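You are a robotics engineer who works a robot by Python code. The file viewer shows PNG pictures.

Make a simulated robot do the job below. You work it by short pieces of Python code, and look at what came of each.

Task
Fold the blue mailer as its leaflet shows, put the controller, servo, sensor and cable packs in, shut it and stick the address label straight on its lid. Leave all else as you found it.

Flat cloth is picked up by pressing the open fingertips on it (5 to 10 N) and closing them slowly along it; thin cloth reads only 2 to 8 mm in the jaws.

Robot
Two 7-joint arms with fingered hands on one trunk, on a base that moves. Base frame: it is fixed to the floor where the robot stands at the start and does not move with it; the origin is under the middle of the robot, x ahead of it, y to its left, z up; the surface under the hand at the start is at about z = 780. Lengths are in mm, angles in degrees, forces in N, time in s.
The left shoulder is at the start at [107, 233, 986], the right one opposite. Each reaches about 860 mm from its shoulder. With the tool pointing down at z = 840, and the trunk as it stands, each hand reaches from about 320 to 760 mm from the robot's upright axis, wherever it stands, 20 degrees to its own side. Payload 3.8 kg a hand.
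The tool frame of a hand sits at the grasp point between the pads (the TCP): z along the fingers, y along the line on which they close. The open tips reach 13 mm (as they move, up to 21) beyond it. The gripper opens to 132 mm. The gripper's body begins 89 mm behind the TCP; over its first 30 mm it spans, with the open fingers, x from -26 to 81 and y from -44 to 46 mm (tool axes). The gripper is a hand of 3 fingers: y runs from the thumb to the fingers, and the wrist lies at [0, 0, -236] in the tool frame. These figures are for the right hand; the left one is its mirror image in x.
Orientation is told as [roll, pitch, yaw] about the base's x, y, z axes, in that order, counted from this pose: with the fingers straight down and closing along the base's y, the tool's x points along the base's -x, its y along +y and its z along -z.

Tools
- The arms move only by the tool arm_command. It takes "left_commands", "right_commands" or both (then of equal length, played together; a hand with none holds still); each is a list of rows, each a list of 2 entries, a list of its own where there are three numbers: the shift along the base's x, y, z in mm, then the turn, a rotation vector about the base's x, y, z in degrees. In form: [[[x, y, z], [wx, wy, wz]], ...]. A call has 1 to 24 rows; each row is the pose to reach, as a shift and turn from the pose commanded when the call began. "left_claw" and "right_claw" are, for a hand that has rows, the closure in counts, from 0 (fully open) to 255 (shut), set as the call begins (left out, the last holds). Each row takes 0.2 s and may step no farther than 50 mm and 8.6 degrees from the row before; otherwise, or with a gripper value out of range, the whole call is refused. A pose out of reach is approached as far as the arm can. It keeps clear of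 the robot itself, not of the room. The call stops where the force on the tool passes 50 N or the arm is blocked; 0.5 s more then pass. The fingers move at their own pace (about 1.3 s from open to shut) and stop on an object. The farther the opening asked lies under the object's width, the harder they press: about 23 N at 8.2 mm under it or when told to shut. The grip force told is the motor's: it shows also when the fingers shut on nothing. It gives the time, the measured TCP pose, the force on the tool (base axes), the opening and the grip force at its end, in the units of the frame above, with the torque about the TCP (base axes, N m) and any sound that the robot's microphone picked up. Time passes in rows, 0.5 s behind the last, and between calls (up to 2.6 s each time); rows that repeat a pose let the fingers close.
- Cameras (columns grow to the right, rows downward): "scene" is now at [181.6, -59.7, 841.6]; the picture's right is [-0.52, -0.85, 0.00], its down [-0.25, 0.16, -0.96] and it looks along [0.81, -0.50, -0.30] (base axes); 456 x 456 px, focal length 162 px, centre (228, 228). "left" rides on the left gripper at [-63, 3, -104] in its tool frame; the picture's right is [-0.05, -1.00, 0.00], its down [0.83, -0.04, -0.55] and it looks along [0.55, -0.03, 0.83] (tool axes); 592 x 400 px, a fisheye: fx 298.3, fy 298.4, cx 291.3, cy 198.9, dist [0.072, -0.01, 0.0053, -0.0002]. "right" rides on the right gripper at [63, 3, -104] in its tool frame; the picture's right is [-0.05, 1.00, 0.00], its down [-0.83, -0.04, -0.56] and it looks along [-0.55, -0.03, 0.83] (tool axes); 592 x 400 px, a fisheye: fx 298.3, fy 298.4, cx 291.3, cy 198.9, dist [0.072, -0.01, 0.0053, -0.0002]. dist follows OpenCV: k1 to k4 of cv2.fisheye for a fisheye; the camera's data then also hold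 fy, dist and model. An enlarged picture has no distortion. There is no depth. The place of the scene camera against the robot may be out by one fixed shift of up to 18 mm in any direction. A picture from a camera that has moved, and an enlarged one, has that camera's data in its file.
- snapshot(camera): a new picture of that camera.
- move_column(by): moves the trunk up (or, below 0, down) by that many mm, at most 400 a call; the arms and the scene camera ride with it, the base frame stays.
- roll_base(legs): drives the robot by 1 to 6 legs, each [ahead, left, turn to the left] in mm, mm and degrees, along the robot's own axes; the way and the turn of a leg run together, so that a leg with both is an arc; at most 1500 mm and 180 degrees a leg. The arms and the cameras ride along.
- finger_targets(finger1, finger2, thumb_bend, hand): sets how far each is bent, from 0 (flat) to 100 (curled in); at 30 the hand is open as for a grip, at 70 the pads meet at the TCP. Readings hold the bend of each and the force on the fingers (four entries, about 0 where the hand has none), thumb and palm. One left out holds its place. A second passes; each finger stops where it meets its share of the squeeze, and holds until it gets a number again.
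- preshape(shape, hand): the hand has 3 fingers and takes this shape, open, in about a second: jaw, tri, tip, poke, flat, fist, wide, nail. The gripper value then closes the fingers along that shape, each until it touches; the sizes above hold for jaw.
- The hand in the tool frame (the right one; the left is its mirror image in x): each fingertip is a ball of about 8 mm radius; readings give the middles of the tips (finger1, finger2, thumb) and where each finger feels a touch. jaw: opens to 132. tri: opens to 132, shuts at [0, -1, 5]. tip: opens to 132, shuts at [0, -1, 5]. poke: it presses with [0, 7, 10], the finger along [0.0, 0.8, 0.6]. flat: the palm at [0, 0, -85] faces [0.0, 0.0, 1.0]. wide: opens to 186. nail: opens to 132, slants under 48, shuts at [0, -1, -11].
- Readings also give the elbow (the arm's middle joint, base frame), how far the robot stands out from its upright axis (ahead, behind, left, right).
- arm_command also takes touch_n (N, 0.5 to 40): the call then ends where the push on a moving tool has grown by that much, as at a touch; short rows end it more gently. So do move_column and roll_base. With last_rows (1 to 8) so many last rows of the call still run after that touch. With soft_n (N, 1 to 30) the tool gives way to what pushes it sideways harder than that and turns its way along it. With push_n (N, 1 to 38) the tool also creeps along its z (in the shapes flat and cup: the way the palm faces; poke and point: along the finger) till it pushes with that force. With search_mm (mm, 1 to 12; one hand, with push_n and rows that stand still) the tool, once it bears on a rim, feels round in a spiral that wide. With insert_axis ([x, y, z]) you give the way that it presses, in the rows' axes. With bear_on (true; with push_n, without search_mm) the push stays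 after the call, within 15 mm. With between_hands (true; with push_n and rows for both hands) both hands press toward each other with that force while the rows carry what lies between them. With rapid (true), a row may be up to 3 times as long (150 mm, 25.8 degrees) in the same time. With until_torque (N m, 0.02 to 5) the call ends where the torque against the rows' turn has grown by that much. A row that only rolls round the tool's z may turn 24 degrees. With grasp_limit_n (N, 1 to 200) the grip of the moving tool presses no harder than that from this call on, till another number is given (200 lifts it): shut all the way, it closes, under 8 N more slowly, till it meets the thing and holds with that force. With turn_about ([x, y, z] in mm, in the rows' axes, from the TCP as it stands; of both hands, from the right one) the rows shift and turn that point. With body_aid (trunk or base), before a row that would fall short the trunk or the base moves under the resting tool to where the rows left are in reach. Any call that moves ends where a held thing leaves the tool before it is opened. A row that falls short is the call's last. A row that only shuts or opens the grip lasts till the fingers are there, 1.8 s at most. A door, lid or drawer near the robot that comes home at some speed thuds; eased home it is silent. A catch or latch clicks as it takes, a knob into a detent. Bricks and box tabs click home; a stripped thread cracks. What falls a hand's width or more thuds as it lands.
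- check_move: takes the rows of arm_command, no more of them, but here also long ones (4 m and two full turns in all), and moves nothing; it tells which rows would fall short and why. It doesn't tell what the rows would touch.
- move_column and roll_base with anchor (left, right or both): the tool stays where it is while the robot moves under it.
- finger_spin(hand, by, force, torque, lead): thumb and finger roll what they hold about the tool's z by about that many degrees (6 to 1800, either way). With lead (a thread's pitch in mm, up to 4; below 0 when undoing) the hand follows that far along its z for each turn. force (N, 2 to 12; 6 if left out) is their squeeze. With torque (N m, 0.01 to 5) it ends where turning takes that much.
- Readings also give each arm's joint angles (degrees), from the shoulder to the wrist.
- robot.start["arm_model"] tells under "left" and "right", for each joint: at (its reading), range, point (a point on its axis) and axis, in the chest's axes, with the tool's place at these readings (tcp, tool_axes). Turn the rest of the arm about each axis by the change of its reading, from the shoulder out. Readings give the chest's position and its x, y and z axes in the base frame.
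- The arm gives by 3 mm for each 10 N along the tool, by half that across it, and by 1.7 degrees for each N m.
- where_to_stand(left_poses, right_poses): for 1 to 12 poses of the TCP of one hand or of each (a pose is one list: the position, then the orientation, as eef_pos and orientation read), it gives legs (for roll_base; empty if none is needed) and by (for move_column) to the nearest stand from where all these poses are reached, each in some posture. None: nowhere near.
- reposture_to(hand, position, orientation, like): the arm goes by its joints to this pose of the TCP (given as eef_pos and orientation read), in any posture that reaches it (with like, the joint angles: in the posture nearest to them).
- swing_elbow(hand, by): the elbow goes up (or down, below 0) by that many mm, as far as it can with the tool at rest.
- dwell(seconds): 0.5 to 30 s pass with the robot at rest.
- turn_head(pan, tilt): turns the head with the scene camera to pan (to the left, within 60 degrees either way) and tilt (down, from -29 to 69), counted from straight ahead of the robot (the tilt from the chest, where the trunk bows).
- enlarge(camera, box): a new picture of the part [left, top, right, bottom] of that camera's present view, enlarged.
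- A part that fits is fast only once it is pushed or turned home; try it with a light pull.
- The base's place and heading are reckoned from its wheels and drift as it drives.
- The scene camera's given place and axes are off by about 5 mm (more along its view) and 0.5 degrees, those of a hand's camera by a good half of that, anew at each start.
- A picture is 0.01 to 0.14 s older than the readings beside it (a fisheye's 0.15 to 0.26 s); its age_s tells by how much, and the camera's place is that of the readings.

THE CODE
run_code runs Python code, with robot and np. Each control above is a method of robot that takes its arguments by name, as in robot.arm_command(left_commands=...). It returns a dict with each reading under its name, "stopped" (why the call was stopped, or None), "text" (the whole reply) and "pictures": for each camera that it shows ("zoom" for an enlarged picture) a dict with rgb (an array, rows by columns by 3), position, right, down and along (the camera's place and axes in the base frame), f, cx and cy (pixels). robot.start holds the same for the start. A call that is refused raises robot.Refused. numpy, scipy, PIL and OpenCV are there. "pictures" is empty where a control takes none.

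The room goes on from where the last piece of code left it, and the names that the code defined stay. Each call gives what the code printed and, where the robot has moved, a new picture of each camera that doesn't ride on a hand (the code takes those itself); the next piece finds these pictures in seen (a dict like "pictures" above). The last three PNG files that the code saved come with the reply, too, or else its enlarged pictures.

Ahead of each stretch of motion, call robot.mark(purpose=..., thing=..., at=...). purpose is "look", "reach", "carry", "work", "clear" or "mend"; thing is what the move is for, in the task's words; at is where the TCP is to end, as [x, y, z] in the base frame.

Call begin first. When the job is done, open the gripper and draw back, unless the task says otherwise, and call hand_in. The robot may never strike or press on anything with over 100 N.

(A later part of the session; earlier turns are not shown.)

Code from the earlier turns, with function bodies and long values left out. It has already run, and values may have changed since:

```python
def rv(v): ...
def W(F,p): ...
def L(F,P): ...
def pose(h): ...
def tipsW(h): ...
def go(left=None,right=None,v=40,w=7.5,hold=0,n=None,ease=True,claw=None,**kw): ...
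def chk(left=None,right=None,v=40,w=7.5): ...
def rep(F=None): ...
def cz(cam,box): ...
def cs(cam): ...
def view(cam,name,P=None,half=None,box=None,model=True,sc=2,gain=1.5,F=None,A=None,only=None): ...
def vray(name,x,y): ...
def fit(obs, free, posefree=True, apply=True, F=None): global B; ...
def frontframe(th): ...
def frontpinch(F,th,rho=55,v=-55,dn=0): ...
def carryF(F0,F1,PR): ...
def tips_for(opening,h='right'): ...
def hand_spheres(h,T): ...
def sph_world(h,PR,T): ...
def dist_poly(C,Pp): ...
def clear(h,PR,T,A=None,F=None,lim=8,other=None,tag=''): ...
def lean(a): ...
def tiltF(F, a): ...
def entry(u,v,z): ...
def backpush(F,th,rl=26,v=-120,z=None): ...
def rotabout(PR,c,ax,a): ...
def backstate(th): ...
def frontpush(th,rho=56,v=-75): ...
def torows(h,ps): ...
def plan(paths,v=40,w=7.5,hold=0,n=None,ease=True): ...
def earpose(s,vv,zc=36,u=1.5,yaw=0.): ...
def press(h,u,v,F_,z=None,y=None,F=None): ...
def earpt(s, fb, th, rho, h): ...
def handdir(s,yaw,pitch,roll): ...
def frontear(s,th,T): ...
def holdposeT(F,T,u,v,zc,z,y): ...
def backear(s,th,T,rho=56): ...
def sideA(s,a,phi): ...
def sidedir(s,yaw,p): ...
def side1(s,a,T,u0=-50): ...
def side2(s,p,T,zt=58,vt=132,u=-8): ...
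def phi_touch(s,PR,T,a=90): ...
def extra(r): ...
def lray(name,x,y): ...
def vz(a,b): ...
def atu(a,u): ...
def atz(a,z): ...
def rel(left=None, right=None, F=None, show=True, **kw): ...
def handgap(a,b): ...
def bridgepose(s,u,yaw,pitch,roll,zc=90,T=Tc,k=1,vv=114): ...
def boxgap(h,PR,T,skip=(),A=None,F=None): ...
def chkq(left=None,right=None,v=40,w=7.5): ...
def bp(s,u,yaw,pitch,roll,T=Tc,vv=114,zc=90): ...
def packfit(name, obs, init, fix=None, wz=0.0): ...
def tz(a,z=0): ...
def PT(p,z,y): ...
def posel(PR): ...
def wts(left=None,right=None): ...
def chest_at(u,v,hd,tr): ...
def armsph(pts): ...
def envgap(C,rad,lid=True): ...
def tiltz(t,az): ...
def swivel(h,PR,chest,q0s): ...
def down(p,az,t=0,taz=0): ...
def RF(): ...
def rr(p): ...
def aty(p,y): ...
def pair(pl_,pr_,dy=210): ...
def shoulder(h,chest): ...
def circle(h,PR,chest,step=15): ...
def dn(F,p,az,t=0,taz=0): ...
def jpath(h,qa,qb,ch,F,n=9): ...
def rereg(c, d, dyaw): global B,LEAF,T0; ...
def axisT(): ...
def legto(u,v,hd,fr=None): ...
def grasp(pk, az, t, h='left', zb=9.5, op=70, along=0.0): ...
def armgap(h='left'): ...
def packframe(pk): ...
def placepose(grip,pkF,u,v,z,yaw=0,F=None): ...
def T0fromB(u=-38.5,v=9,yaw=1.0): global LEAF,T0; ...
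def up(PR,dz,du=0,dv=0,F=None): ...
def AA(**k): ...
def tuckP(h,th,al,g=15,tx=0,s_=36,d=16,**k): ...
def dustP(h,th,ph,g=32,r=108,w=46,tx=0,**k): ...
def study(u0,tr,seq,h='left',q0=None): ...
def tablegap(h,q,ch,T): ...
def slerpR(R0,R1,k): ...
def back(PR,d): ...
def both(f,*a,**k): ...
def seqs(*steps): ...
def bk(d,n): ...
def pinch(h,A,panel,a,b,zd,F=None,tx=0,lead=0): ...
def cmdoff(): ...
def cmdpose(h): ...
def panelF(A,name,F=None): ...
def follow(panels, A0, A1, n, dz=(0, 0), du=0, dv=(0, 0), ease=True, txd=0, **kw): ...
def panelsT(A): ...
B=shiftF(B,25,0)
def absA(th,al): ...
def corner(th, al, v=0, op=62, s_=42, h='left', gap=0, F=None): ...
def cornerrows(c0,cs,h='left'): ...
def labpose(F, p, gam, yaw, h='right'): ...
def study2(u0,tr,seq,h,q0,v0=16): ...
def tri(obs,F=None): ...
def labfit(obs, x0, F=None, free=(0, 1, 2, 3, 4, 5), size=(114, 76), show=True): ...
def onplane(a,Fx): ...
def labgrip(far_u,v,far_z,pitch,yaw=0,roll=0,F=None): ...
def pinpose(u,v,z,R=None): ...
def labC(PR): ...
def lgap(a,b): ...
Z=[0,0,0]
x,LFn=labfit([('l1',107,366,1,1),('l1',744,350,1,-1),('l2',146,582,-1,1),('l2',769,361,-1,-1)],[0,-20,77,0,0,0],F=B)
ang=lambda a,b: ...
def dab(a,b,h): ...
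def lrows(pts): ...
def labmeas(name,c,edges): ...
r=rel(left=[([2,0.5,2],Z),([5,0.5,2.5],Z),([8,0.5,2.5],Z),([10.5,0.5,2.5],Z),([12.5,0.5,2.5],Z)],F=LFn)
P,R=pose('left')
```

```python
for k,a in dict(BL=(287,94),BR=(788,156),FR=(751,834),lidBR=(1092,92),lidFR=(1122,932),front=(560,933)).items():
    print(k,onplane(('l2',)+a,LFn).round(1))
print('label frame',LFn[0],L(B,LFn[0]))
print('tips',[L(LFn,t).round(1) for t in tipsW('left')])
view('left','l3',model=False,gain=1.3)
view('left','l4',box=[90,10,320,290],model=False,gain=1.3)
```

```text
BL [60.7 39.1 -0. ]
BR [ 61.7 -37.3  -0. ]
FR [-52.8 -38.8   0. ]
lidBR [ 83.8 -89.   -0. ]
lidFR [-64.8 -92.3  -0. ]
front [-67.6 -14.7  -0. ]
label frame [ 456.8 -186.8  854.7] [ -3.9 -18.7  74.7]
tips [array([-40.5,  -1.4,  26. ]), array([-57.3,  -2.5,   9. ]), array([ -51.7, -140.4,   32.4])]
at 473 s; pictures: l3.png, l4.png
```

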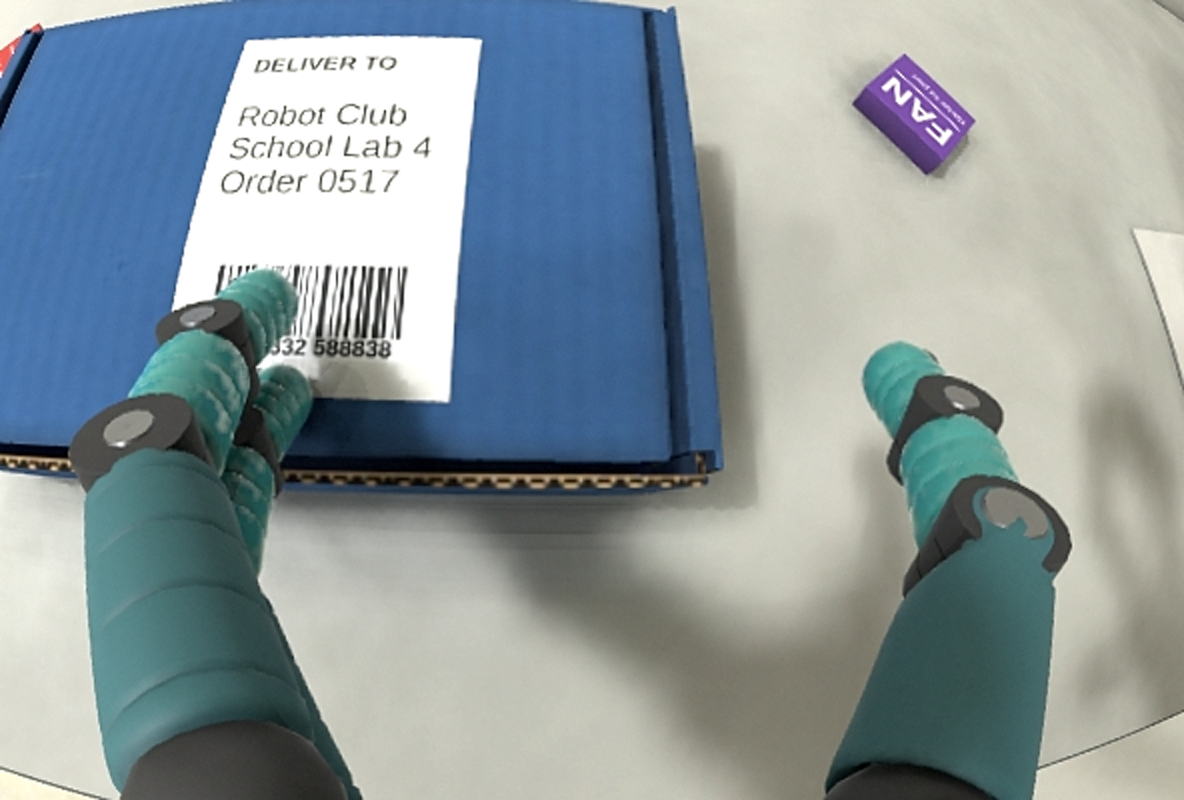

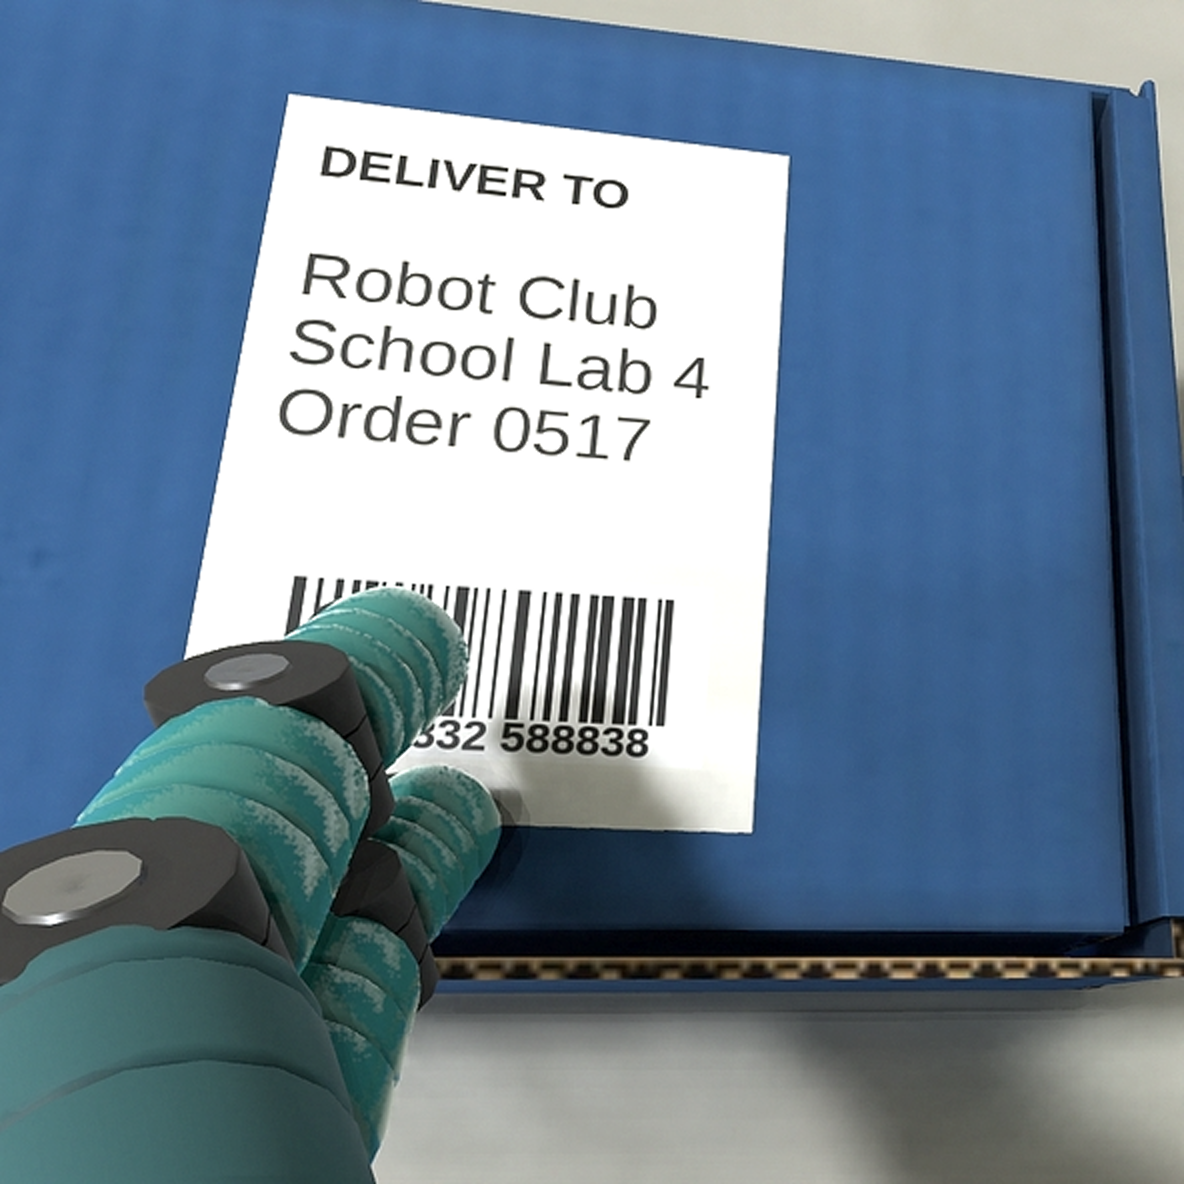

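```python
b0=L(LFn,tipsW('left'))[1]; Z=[0,0,0]
print(b0)
Pend=pose('left')[0]+LFn[1]@np.array([44-b0[0],0,-3])
robot.mark(purpose='work',thing='smooth the address label on the lid',at=Pend.round(1).tolist())
r=rel(left=lrows([(-55,-2.5,2.5),(-48,-2.5,2.0),(-43,-2.5,-2.0),(-30,-2.5,-3),(-15,-2.5,-3),(0,-2.5,-3),(15,-2.5,-3),(30,-2.5,-3),(44,-2.5,-3)]),F=LFn)
print('tips',[L(LFn,t).round(1) for t in tipsW('left')])
view('left','l5',model=False,gain=1.3)
```

```text
[-57.3  -2.5   9. ]
t 475.3 stopped: None
 left tcp [ 41.3 -90.7 103.6] z [0.74, -0.09, -0.67] y [0.04, 1.0, -0.09] F [-1.6  0.9  5.9] open 122.5 ff [0.0, 6.0, 0.0, 0.1, 0.1, 0.0]
      tips [[55.6, -22.1, 102.4], [39.3, -22.6, 84.9], [41.3, -160.9, 106.9]] q [58, -2, -40, 68, -3, -72, 149]
 right tcp [ -35.6 -253.2  196.1] z [0.95, 0.15, -0.29] y [0.29, 0.04, 0.96] F [-0.4 -0.   0. ] open 12.0 ff [0.0, 0.0, 0.1, 0.0, 0.0, 0.0]
      tips [[-28.7, -239.7, 208.4], [-23.4, -263.5, 208.8], [-36.5, -253.4, 179.5]] q [43, 77, -60, 126, -12, -49, 96]
["left joints allow a turn about the tool's z of: [360.0, -40.0]"]
tips [array([60.4, -2.3, 25.7]), array([43.6, -3.1,  8.8]), array([  49. , -141.3,   30.7])]
at 475 s; pictures: scene, l5.png
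```

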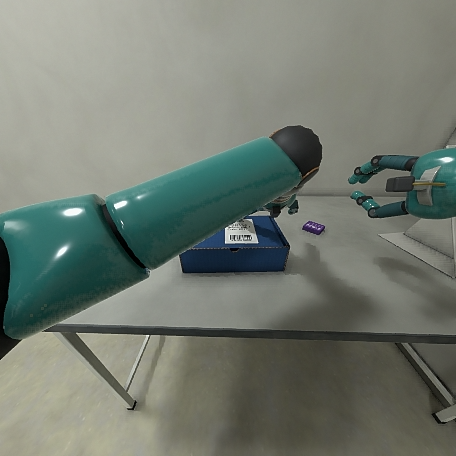

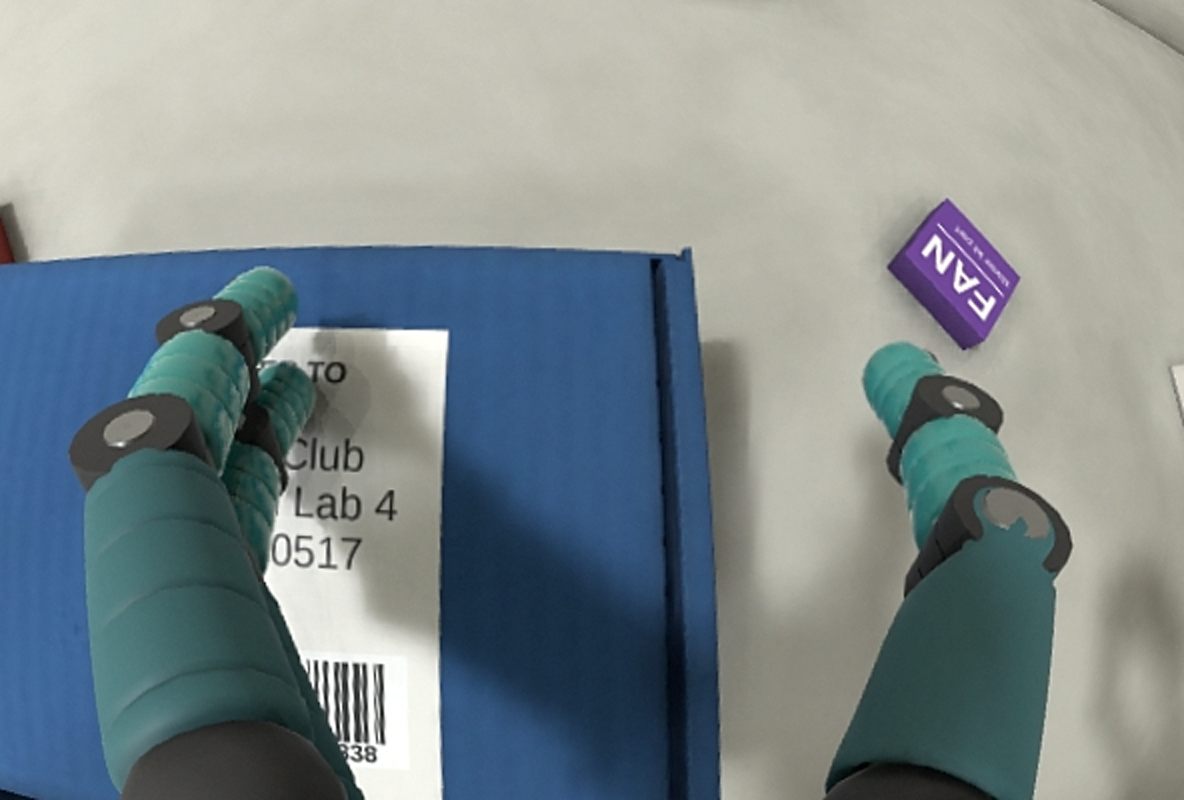

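```python
b0=L(LFn,tipsW('left'))[1]
Pend=pose('left')[0]+LFn[1]@np.array([-44-b0[0],20-b0[1],0])
robot.mark(purpose='work',thing='smooth the address label on the lid',at=Pend.round(1).tolist())
r=rel(left=lrows([(47,7,-0.5),(44,18,-0.5),(32,20,-0.5),(16,20,-0.5),(0,20,-0.5),(-16,20,-0.3),(-32,20,0),(-44,20,0)]),F=LFn)
print('tips',[L(LFn,t).round(1) for t in tipsW('left')])
view('left','l6',model=False,gain=1.3)
```

```text
t 477.4 stopped: None
 left tcp [-42.7 -64.5 100.8] z [0.75, -0.1, -0.66] y [0.05, 0.99, -0.09] F [1.7 0.4 6.8] open 122.2 ff [0.1, 7.1, 0.0, 0.0, 0.0, 0.1]
      tips [[-27.6, 4.0, 99.5], [-44.6, 5.3, 83.2], [-43.5, -134.6, 104.3]] q [46, 2, -46, 93, -8, -85, 150]
 right tcp [ -35.2 -253.4  196.6] z [0.95, 0.15, -0.29] y [0.29, 0.04, 0.96] F [-0.2  0.9 -0.5] open 12.0 ff [0.0, 0.0, 0.0, 0.0, 0.0, 0.0]
      tips [[-28.2, -239.9, 208.9], [-23.0, -263.7, 209.3], [-36.0, -253.6, 180.0]] q [43, 77, -60, 126, -12, -49, 96]
["left joints allow a turn about the tool's z of: [360.0, -40.0]"]
tips [array([-23.4,  22.1,  25.6]), array([-40.8,  23.2,   9.8]), array([ -36.3, -116.7,   30.8])]
at 477 s; pictures: scene, l6.png
```

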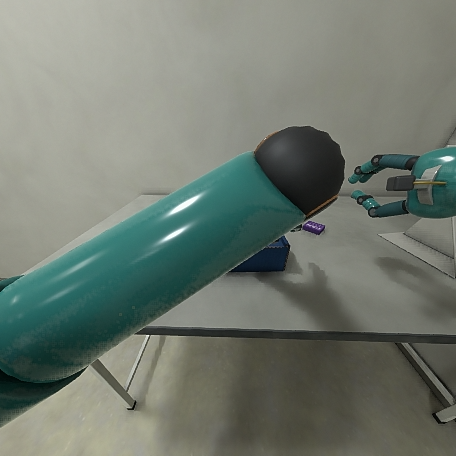

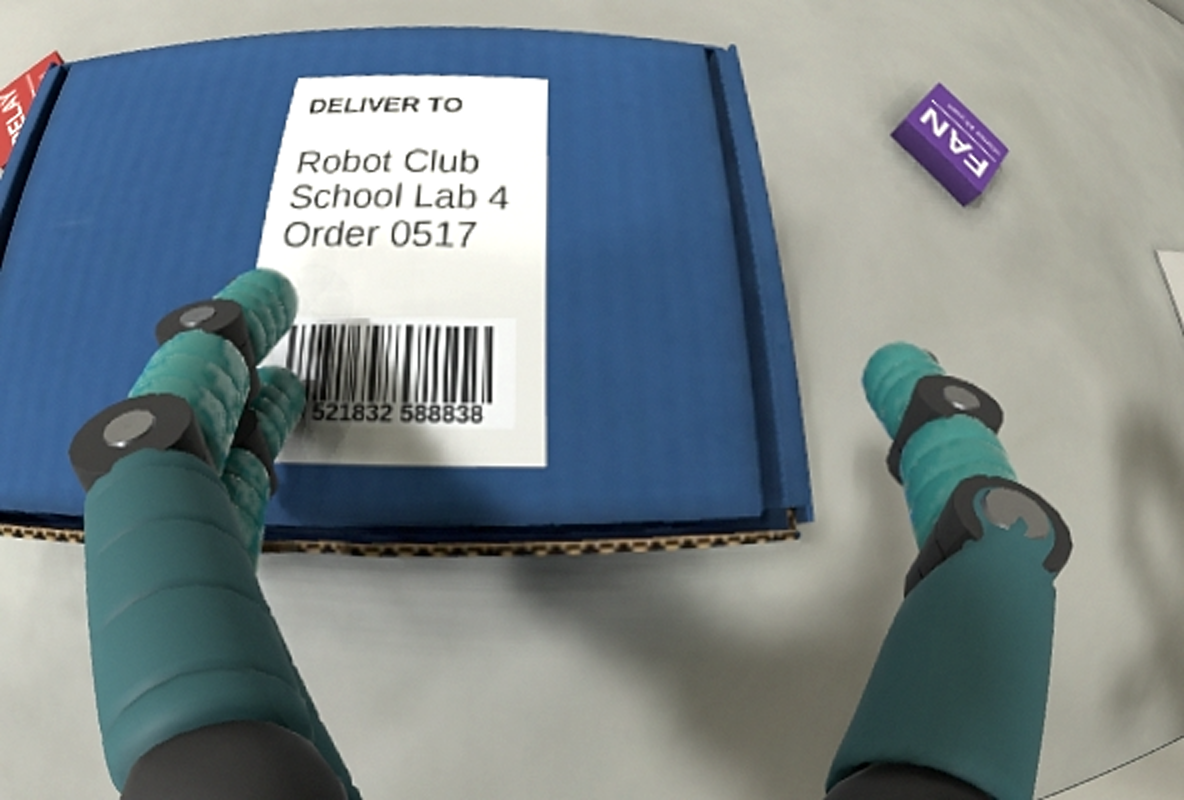

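```python
Pl=pose('left'); Pr=pose('right')
w1=up(Pl,35,0,0,B)
w2=(W(B,[-30,40,200]),B[1]@rv([0,0,6])@B[1].T@Pl[1])
w3=(W(B,[-30,210,230]),B[1]@rv([0,0,15])@B[1].T@Pl[1])
chk(left=[w1,w2,w3])
```

```text
10 rows; every row is in reach
left fingertips at the last pose, as now bent (base frame): [[367.0, 99.0, 1007.0], [352.0, 92.0, 990.0], [416.0, -32.0, 1014.0]]
at 477 s; pictures: scene
```

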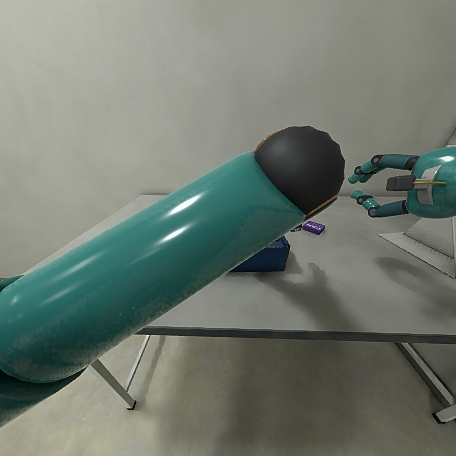

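```python
robot.mark(purpose='clear',thing='the shut mailer with its address label',at=w3[0].round(1).tolist())
go(left=[w1,w2,w3],right=[up(cmdpose('right'),20,0,-15,B)],claw={'left':0,'right':40})
view('left','l7',model=False,gain=1.2)
view('right','r7',model=False,gain=1.2)
view('scene','s7',box=[150,170,350,320],model=False,gain=1.5)
```

```text
t 479.9 stopped: None
 left tcp [-32.7 210.1 229.6] z [0.74, 0.09, -0.66] y [-0.22, 0.97, -0.11] F [ 0.7 -0.  -0.5] open 131.6 ff [0.0, 0.0, 0.0, 0.0, 0.0, 0.0]
      tips [[-37.5, 284.8, 226.3], [-53.0, 279.3, 208.3], [-13.9, 137.6, 235.6]] q [41, 26, -16, 122, 9, -105, 138]
 right tcp [ -36.5 -268.6  217.8] z [0.94, 0.15, -0.29] y [0.29, 0.04, 0.96] F [ 0.1 -0.5 -0.3] open 158.1 ff [0.0, 0.0, 0.1, 0.0, 0.0, 0.0]
      tips [[-14.1, -253.1, 300.9], [-12.4, -278.2, 300.1], [-64.9, -272.8, 135.8]] q [44, 81, -58, 127, -9, -47, 96]
at 480 s; pictures: scene, l7.png, r7.png, s7.png
```

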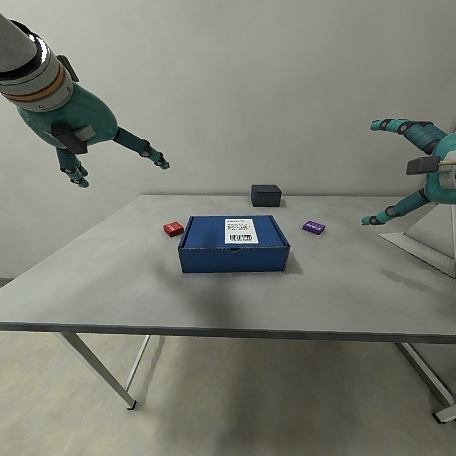

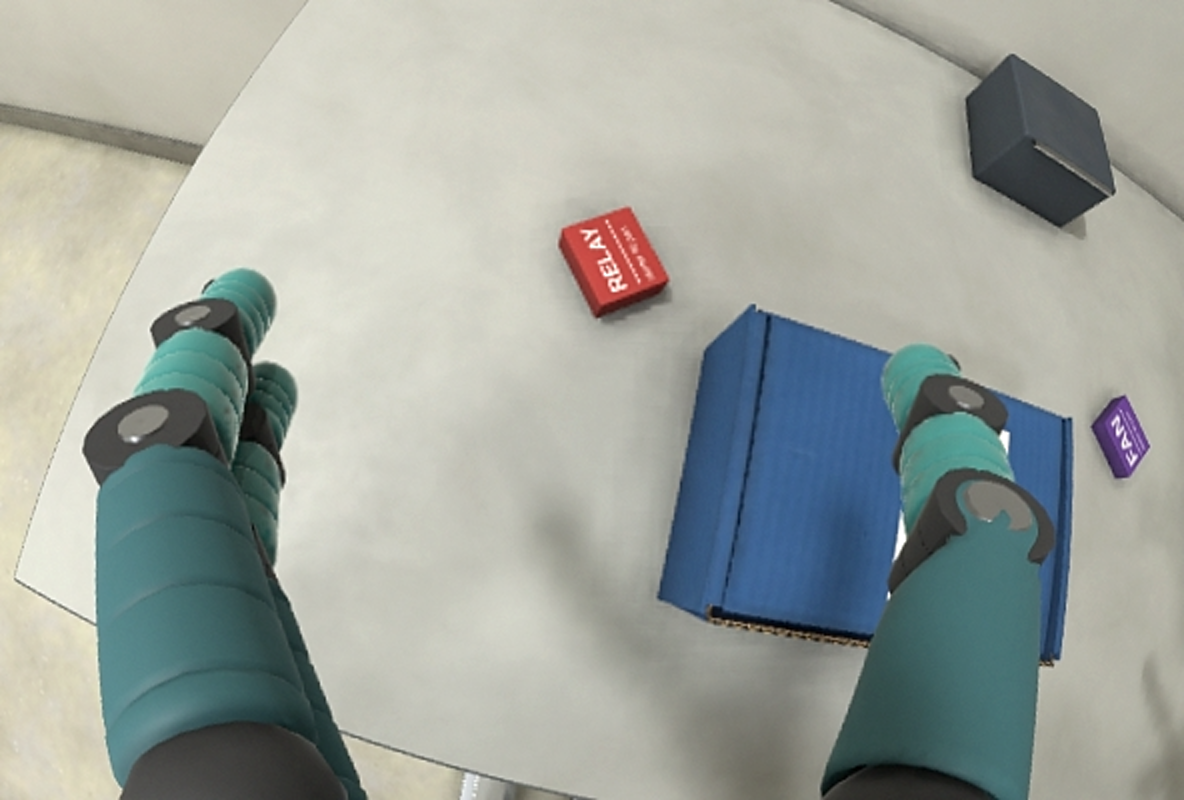

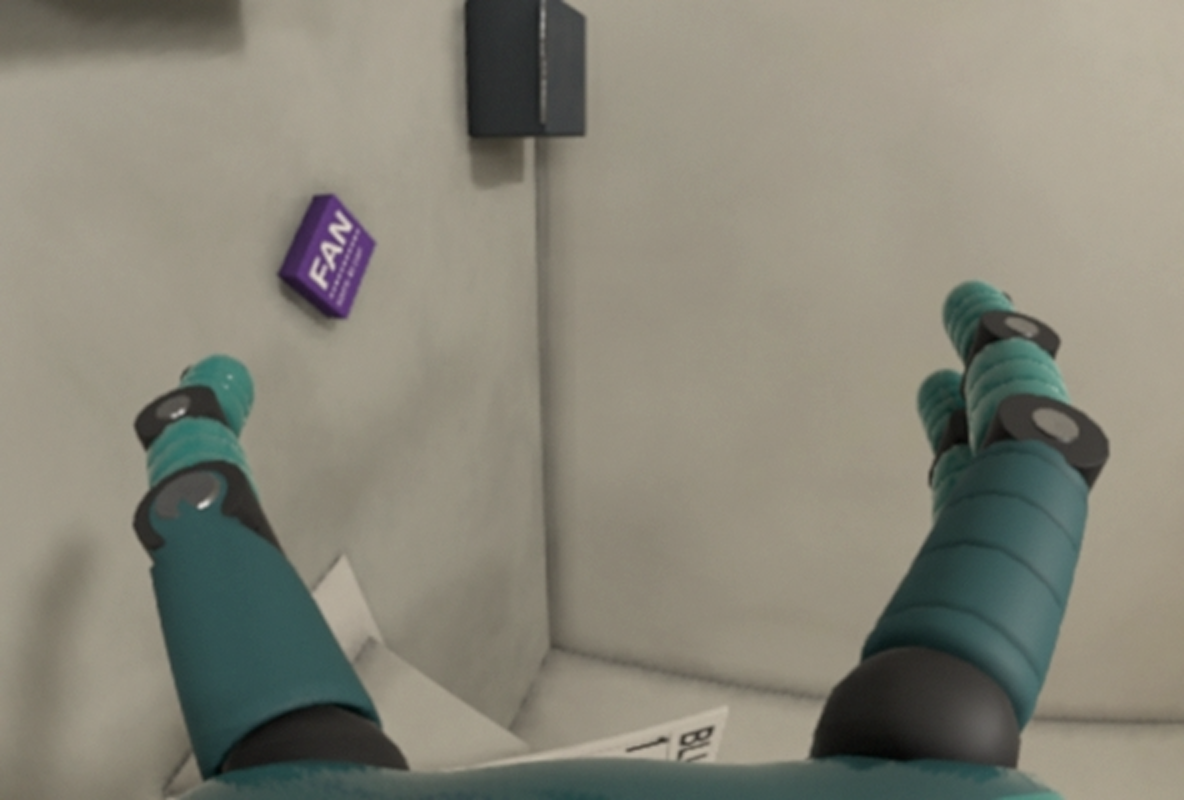

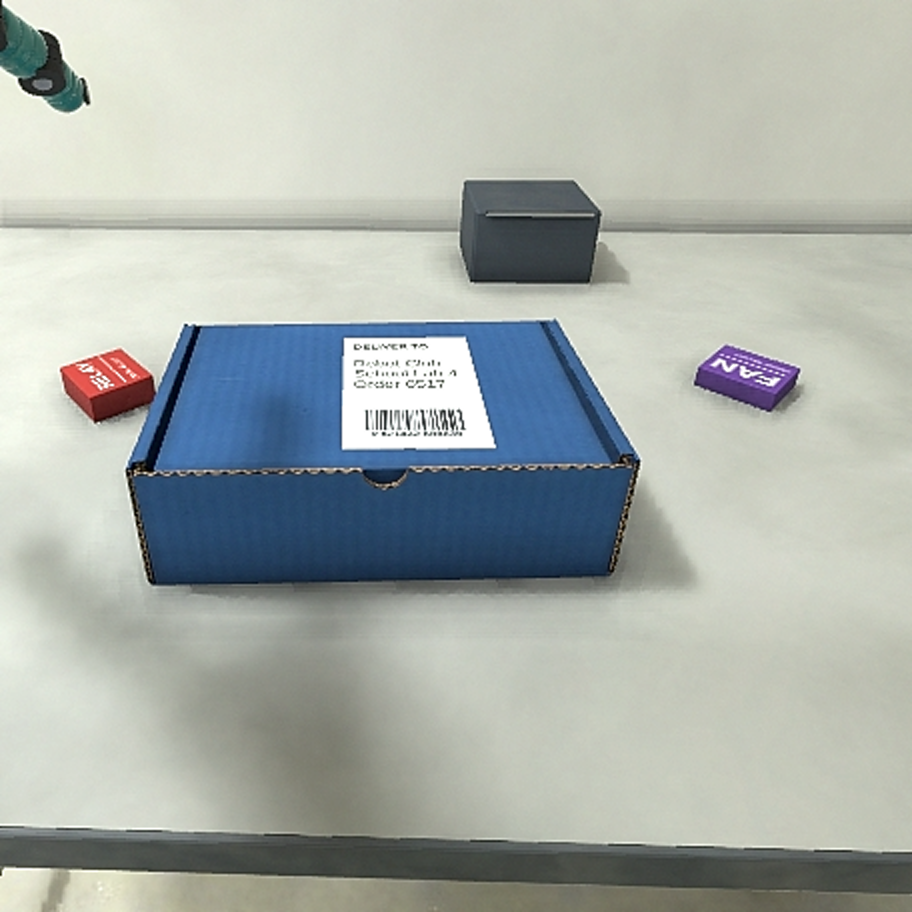

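```python
view('scene','s8',box=[172,200,298,285],model=False,gain=1.5)
for k,a in dict(BL=(297,78),BR=(548,77),FR=(546,466),lidBR=(706,47),lidFR=(762,517)).items():
    print(k,onplane(('l6',)+a,LFn).round(1))
```

```text
BL [59.7 41.6 -0. ]
BR [ 62.6 -35.2  -0. ]
FR [-53.2 -38.2   0. ]
lidBR [ 84.8 -86.9  -0. ]
lidFR [-65.1 -92.2   0. ]
at 480 s; pictures: s8.png
```

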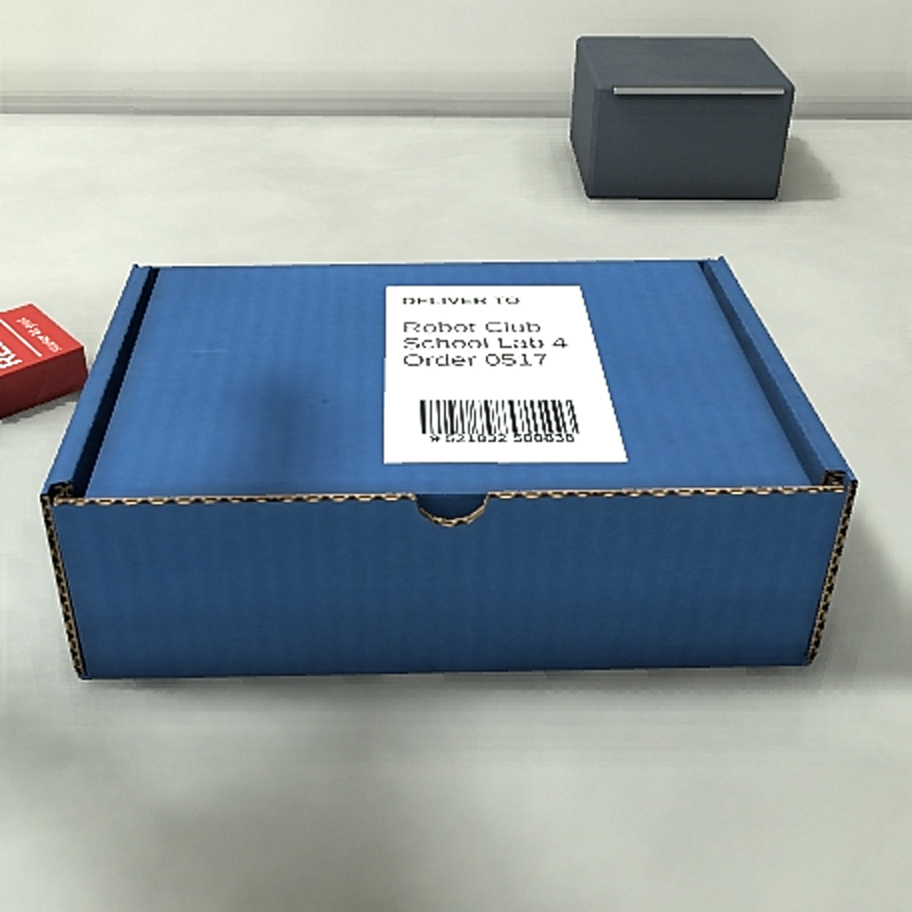

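Request:
hand_in()

```text
Handed in.
```

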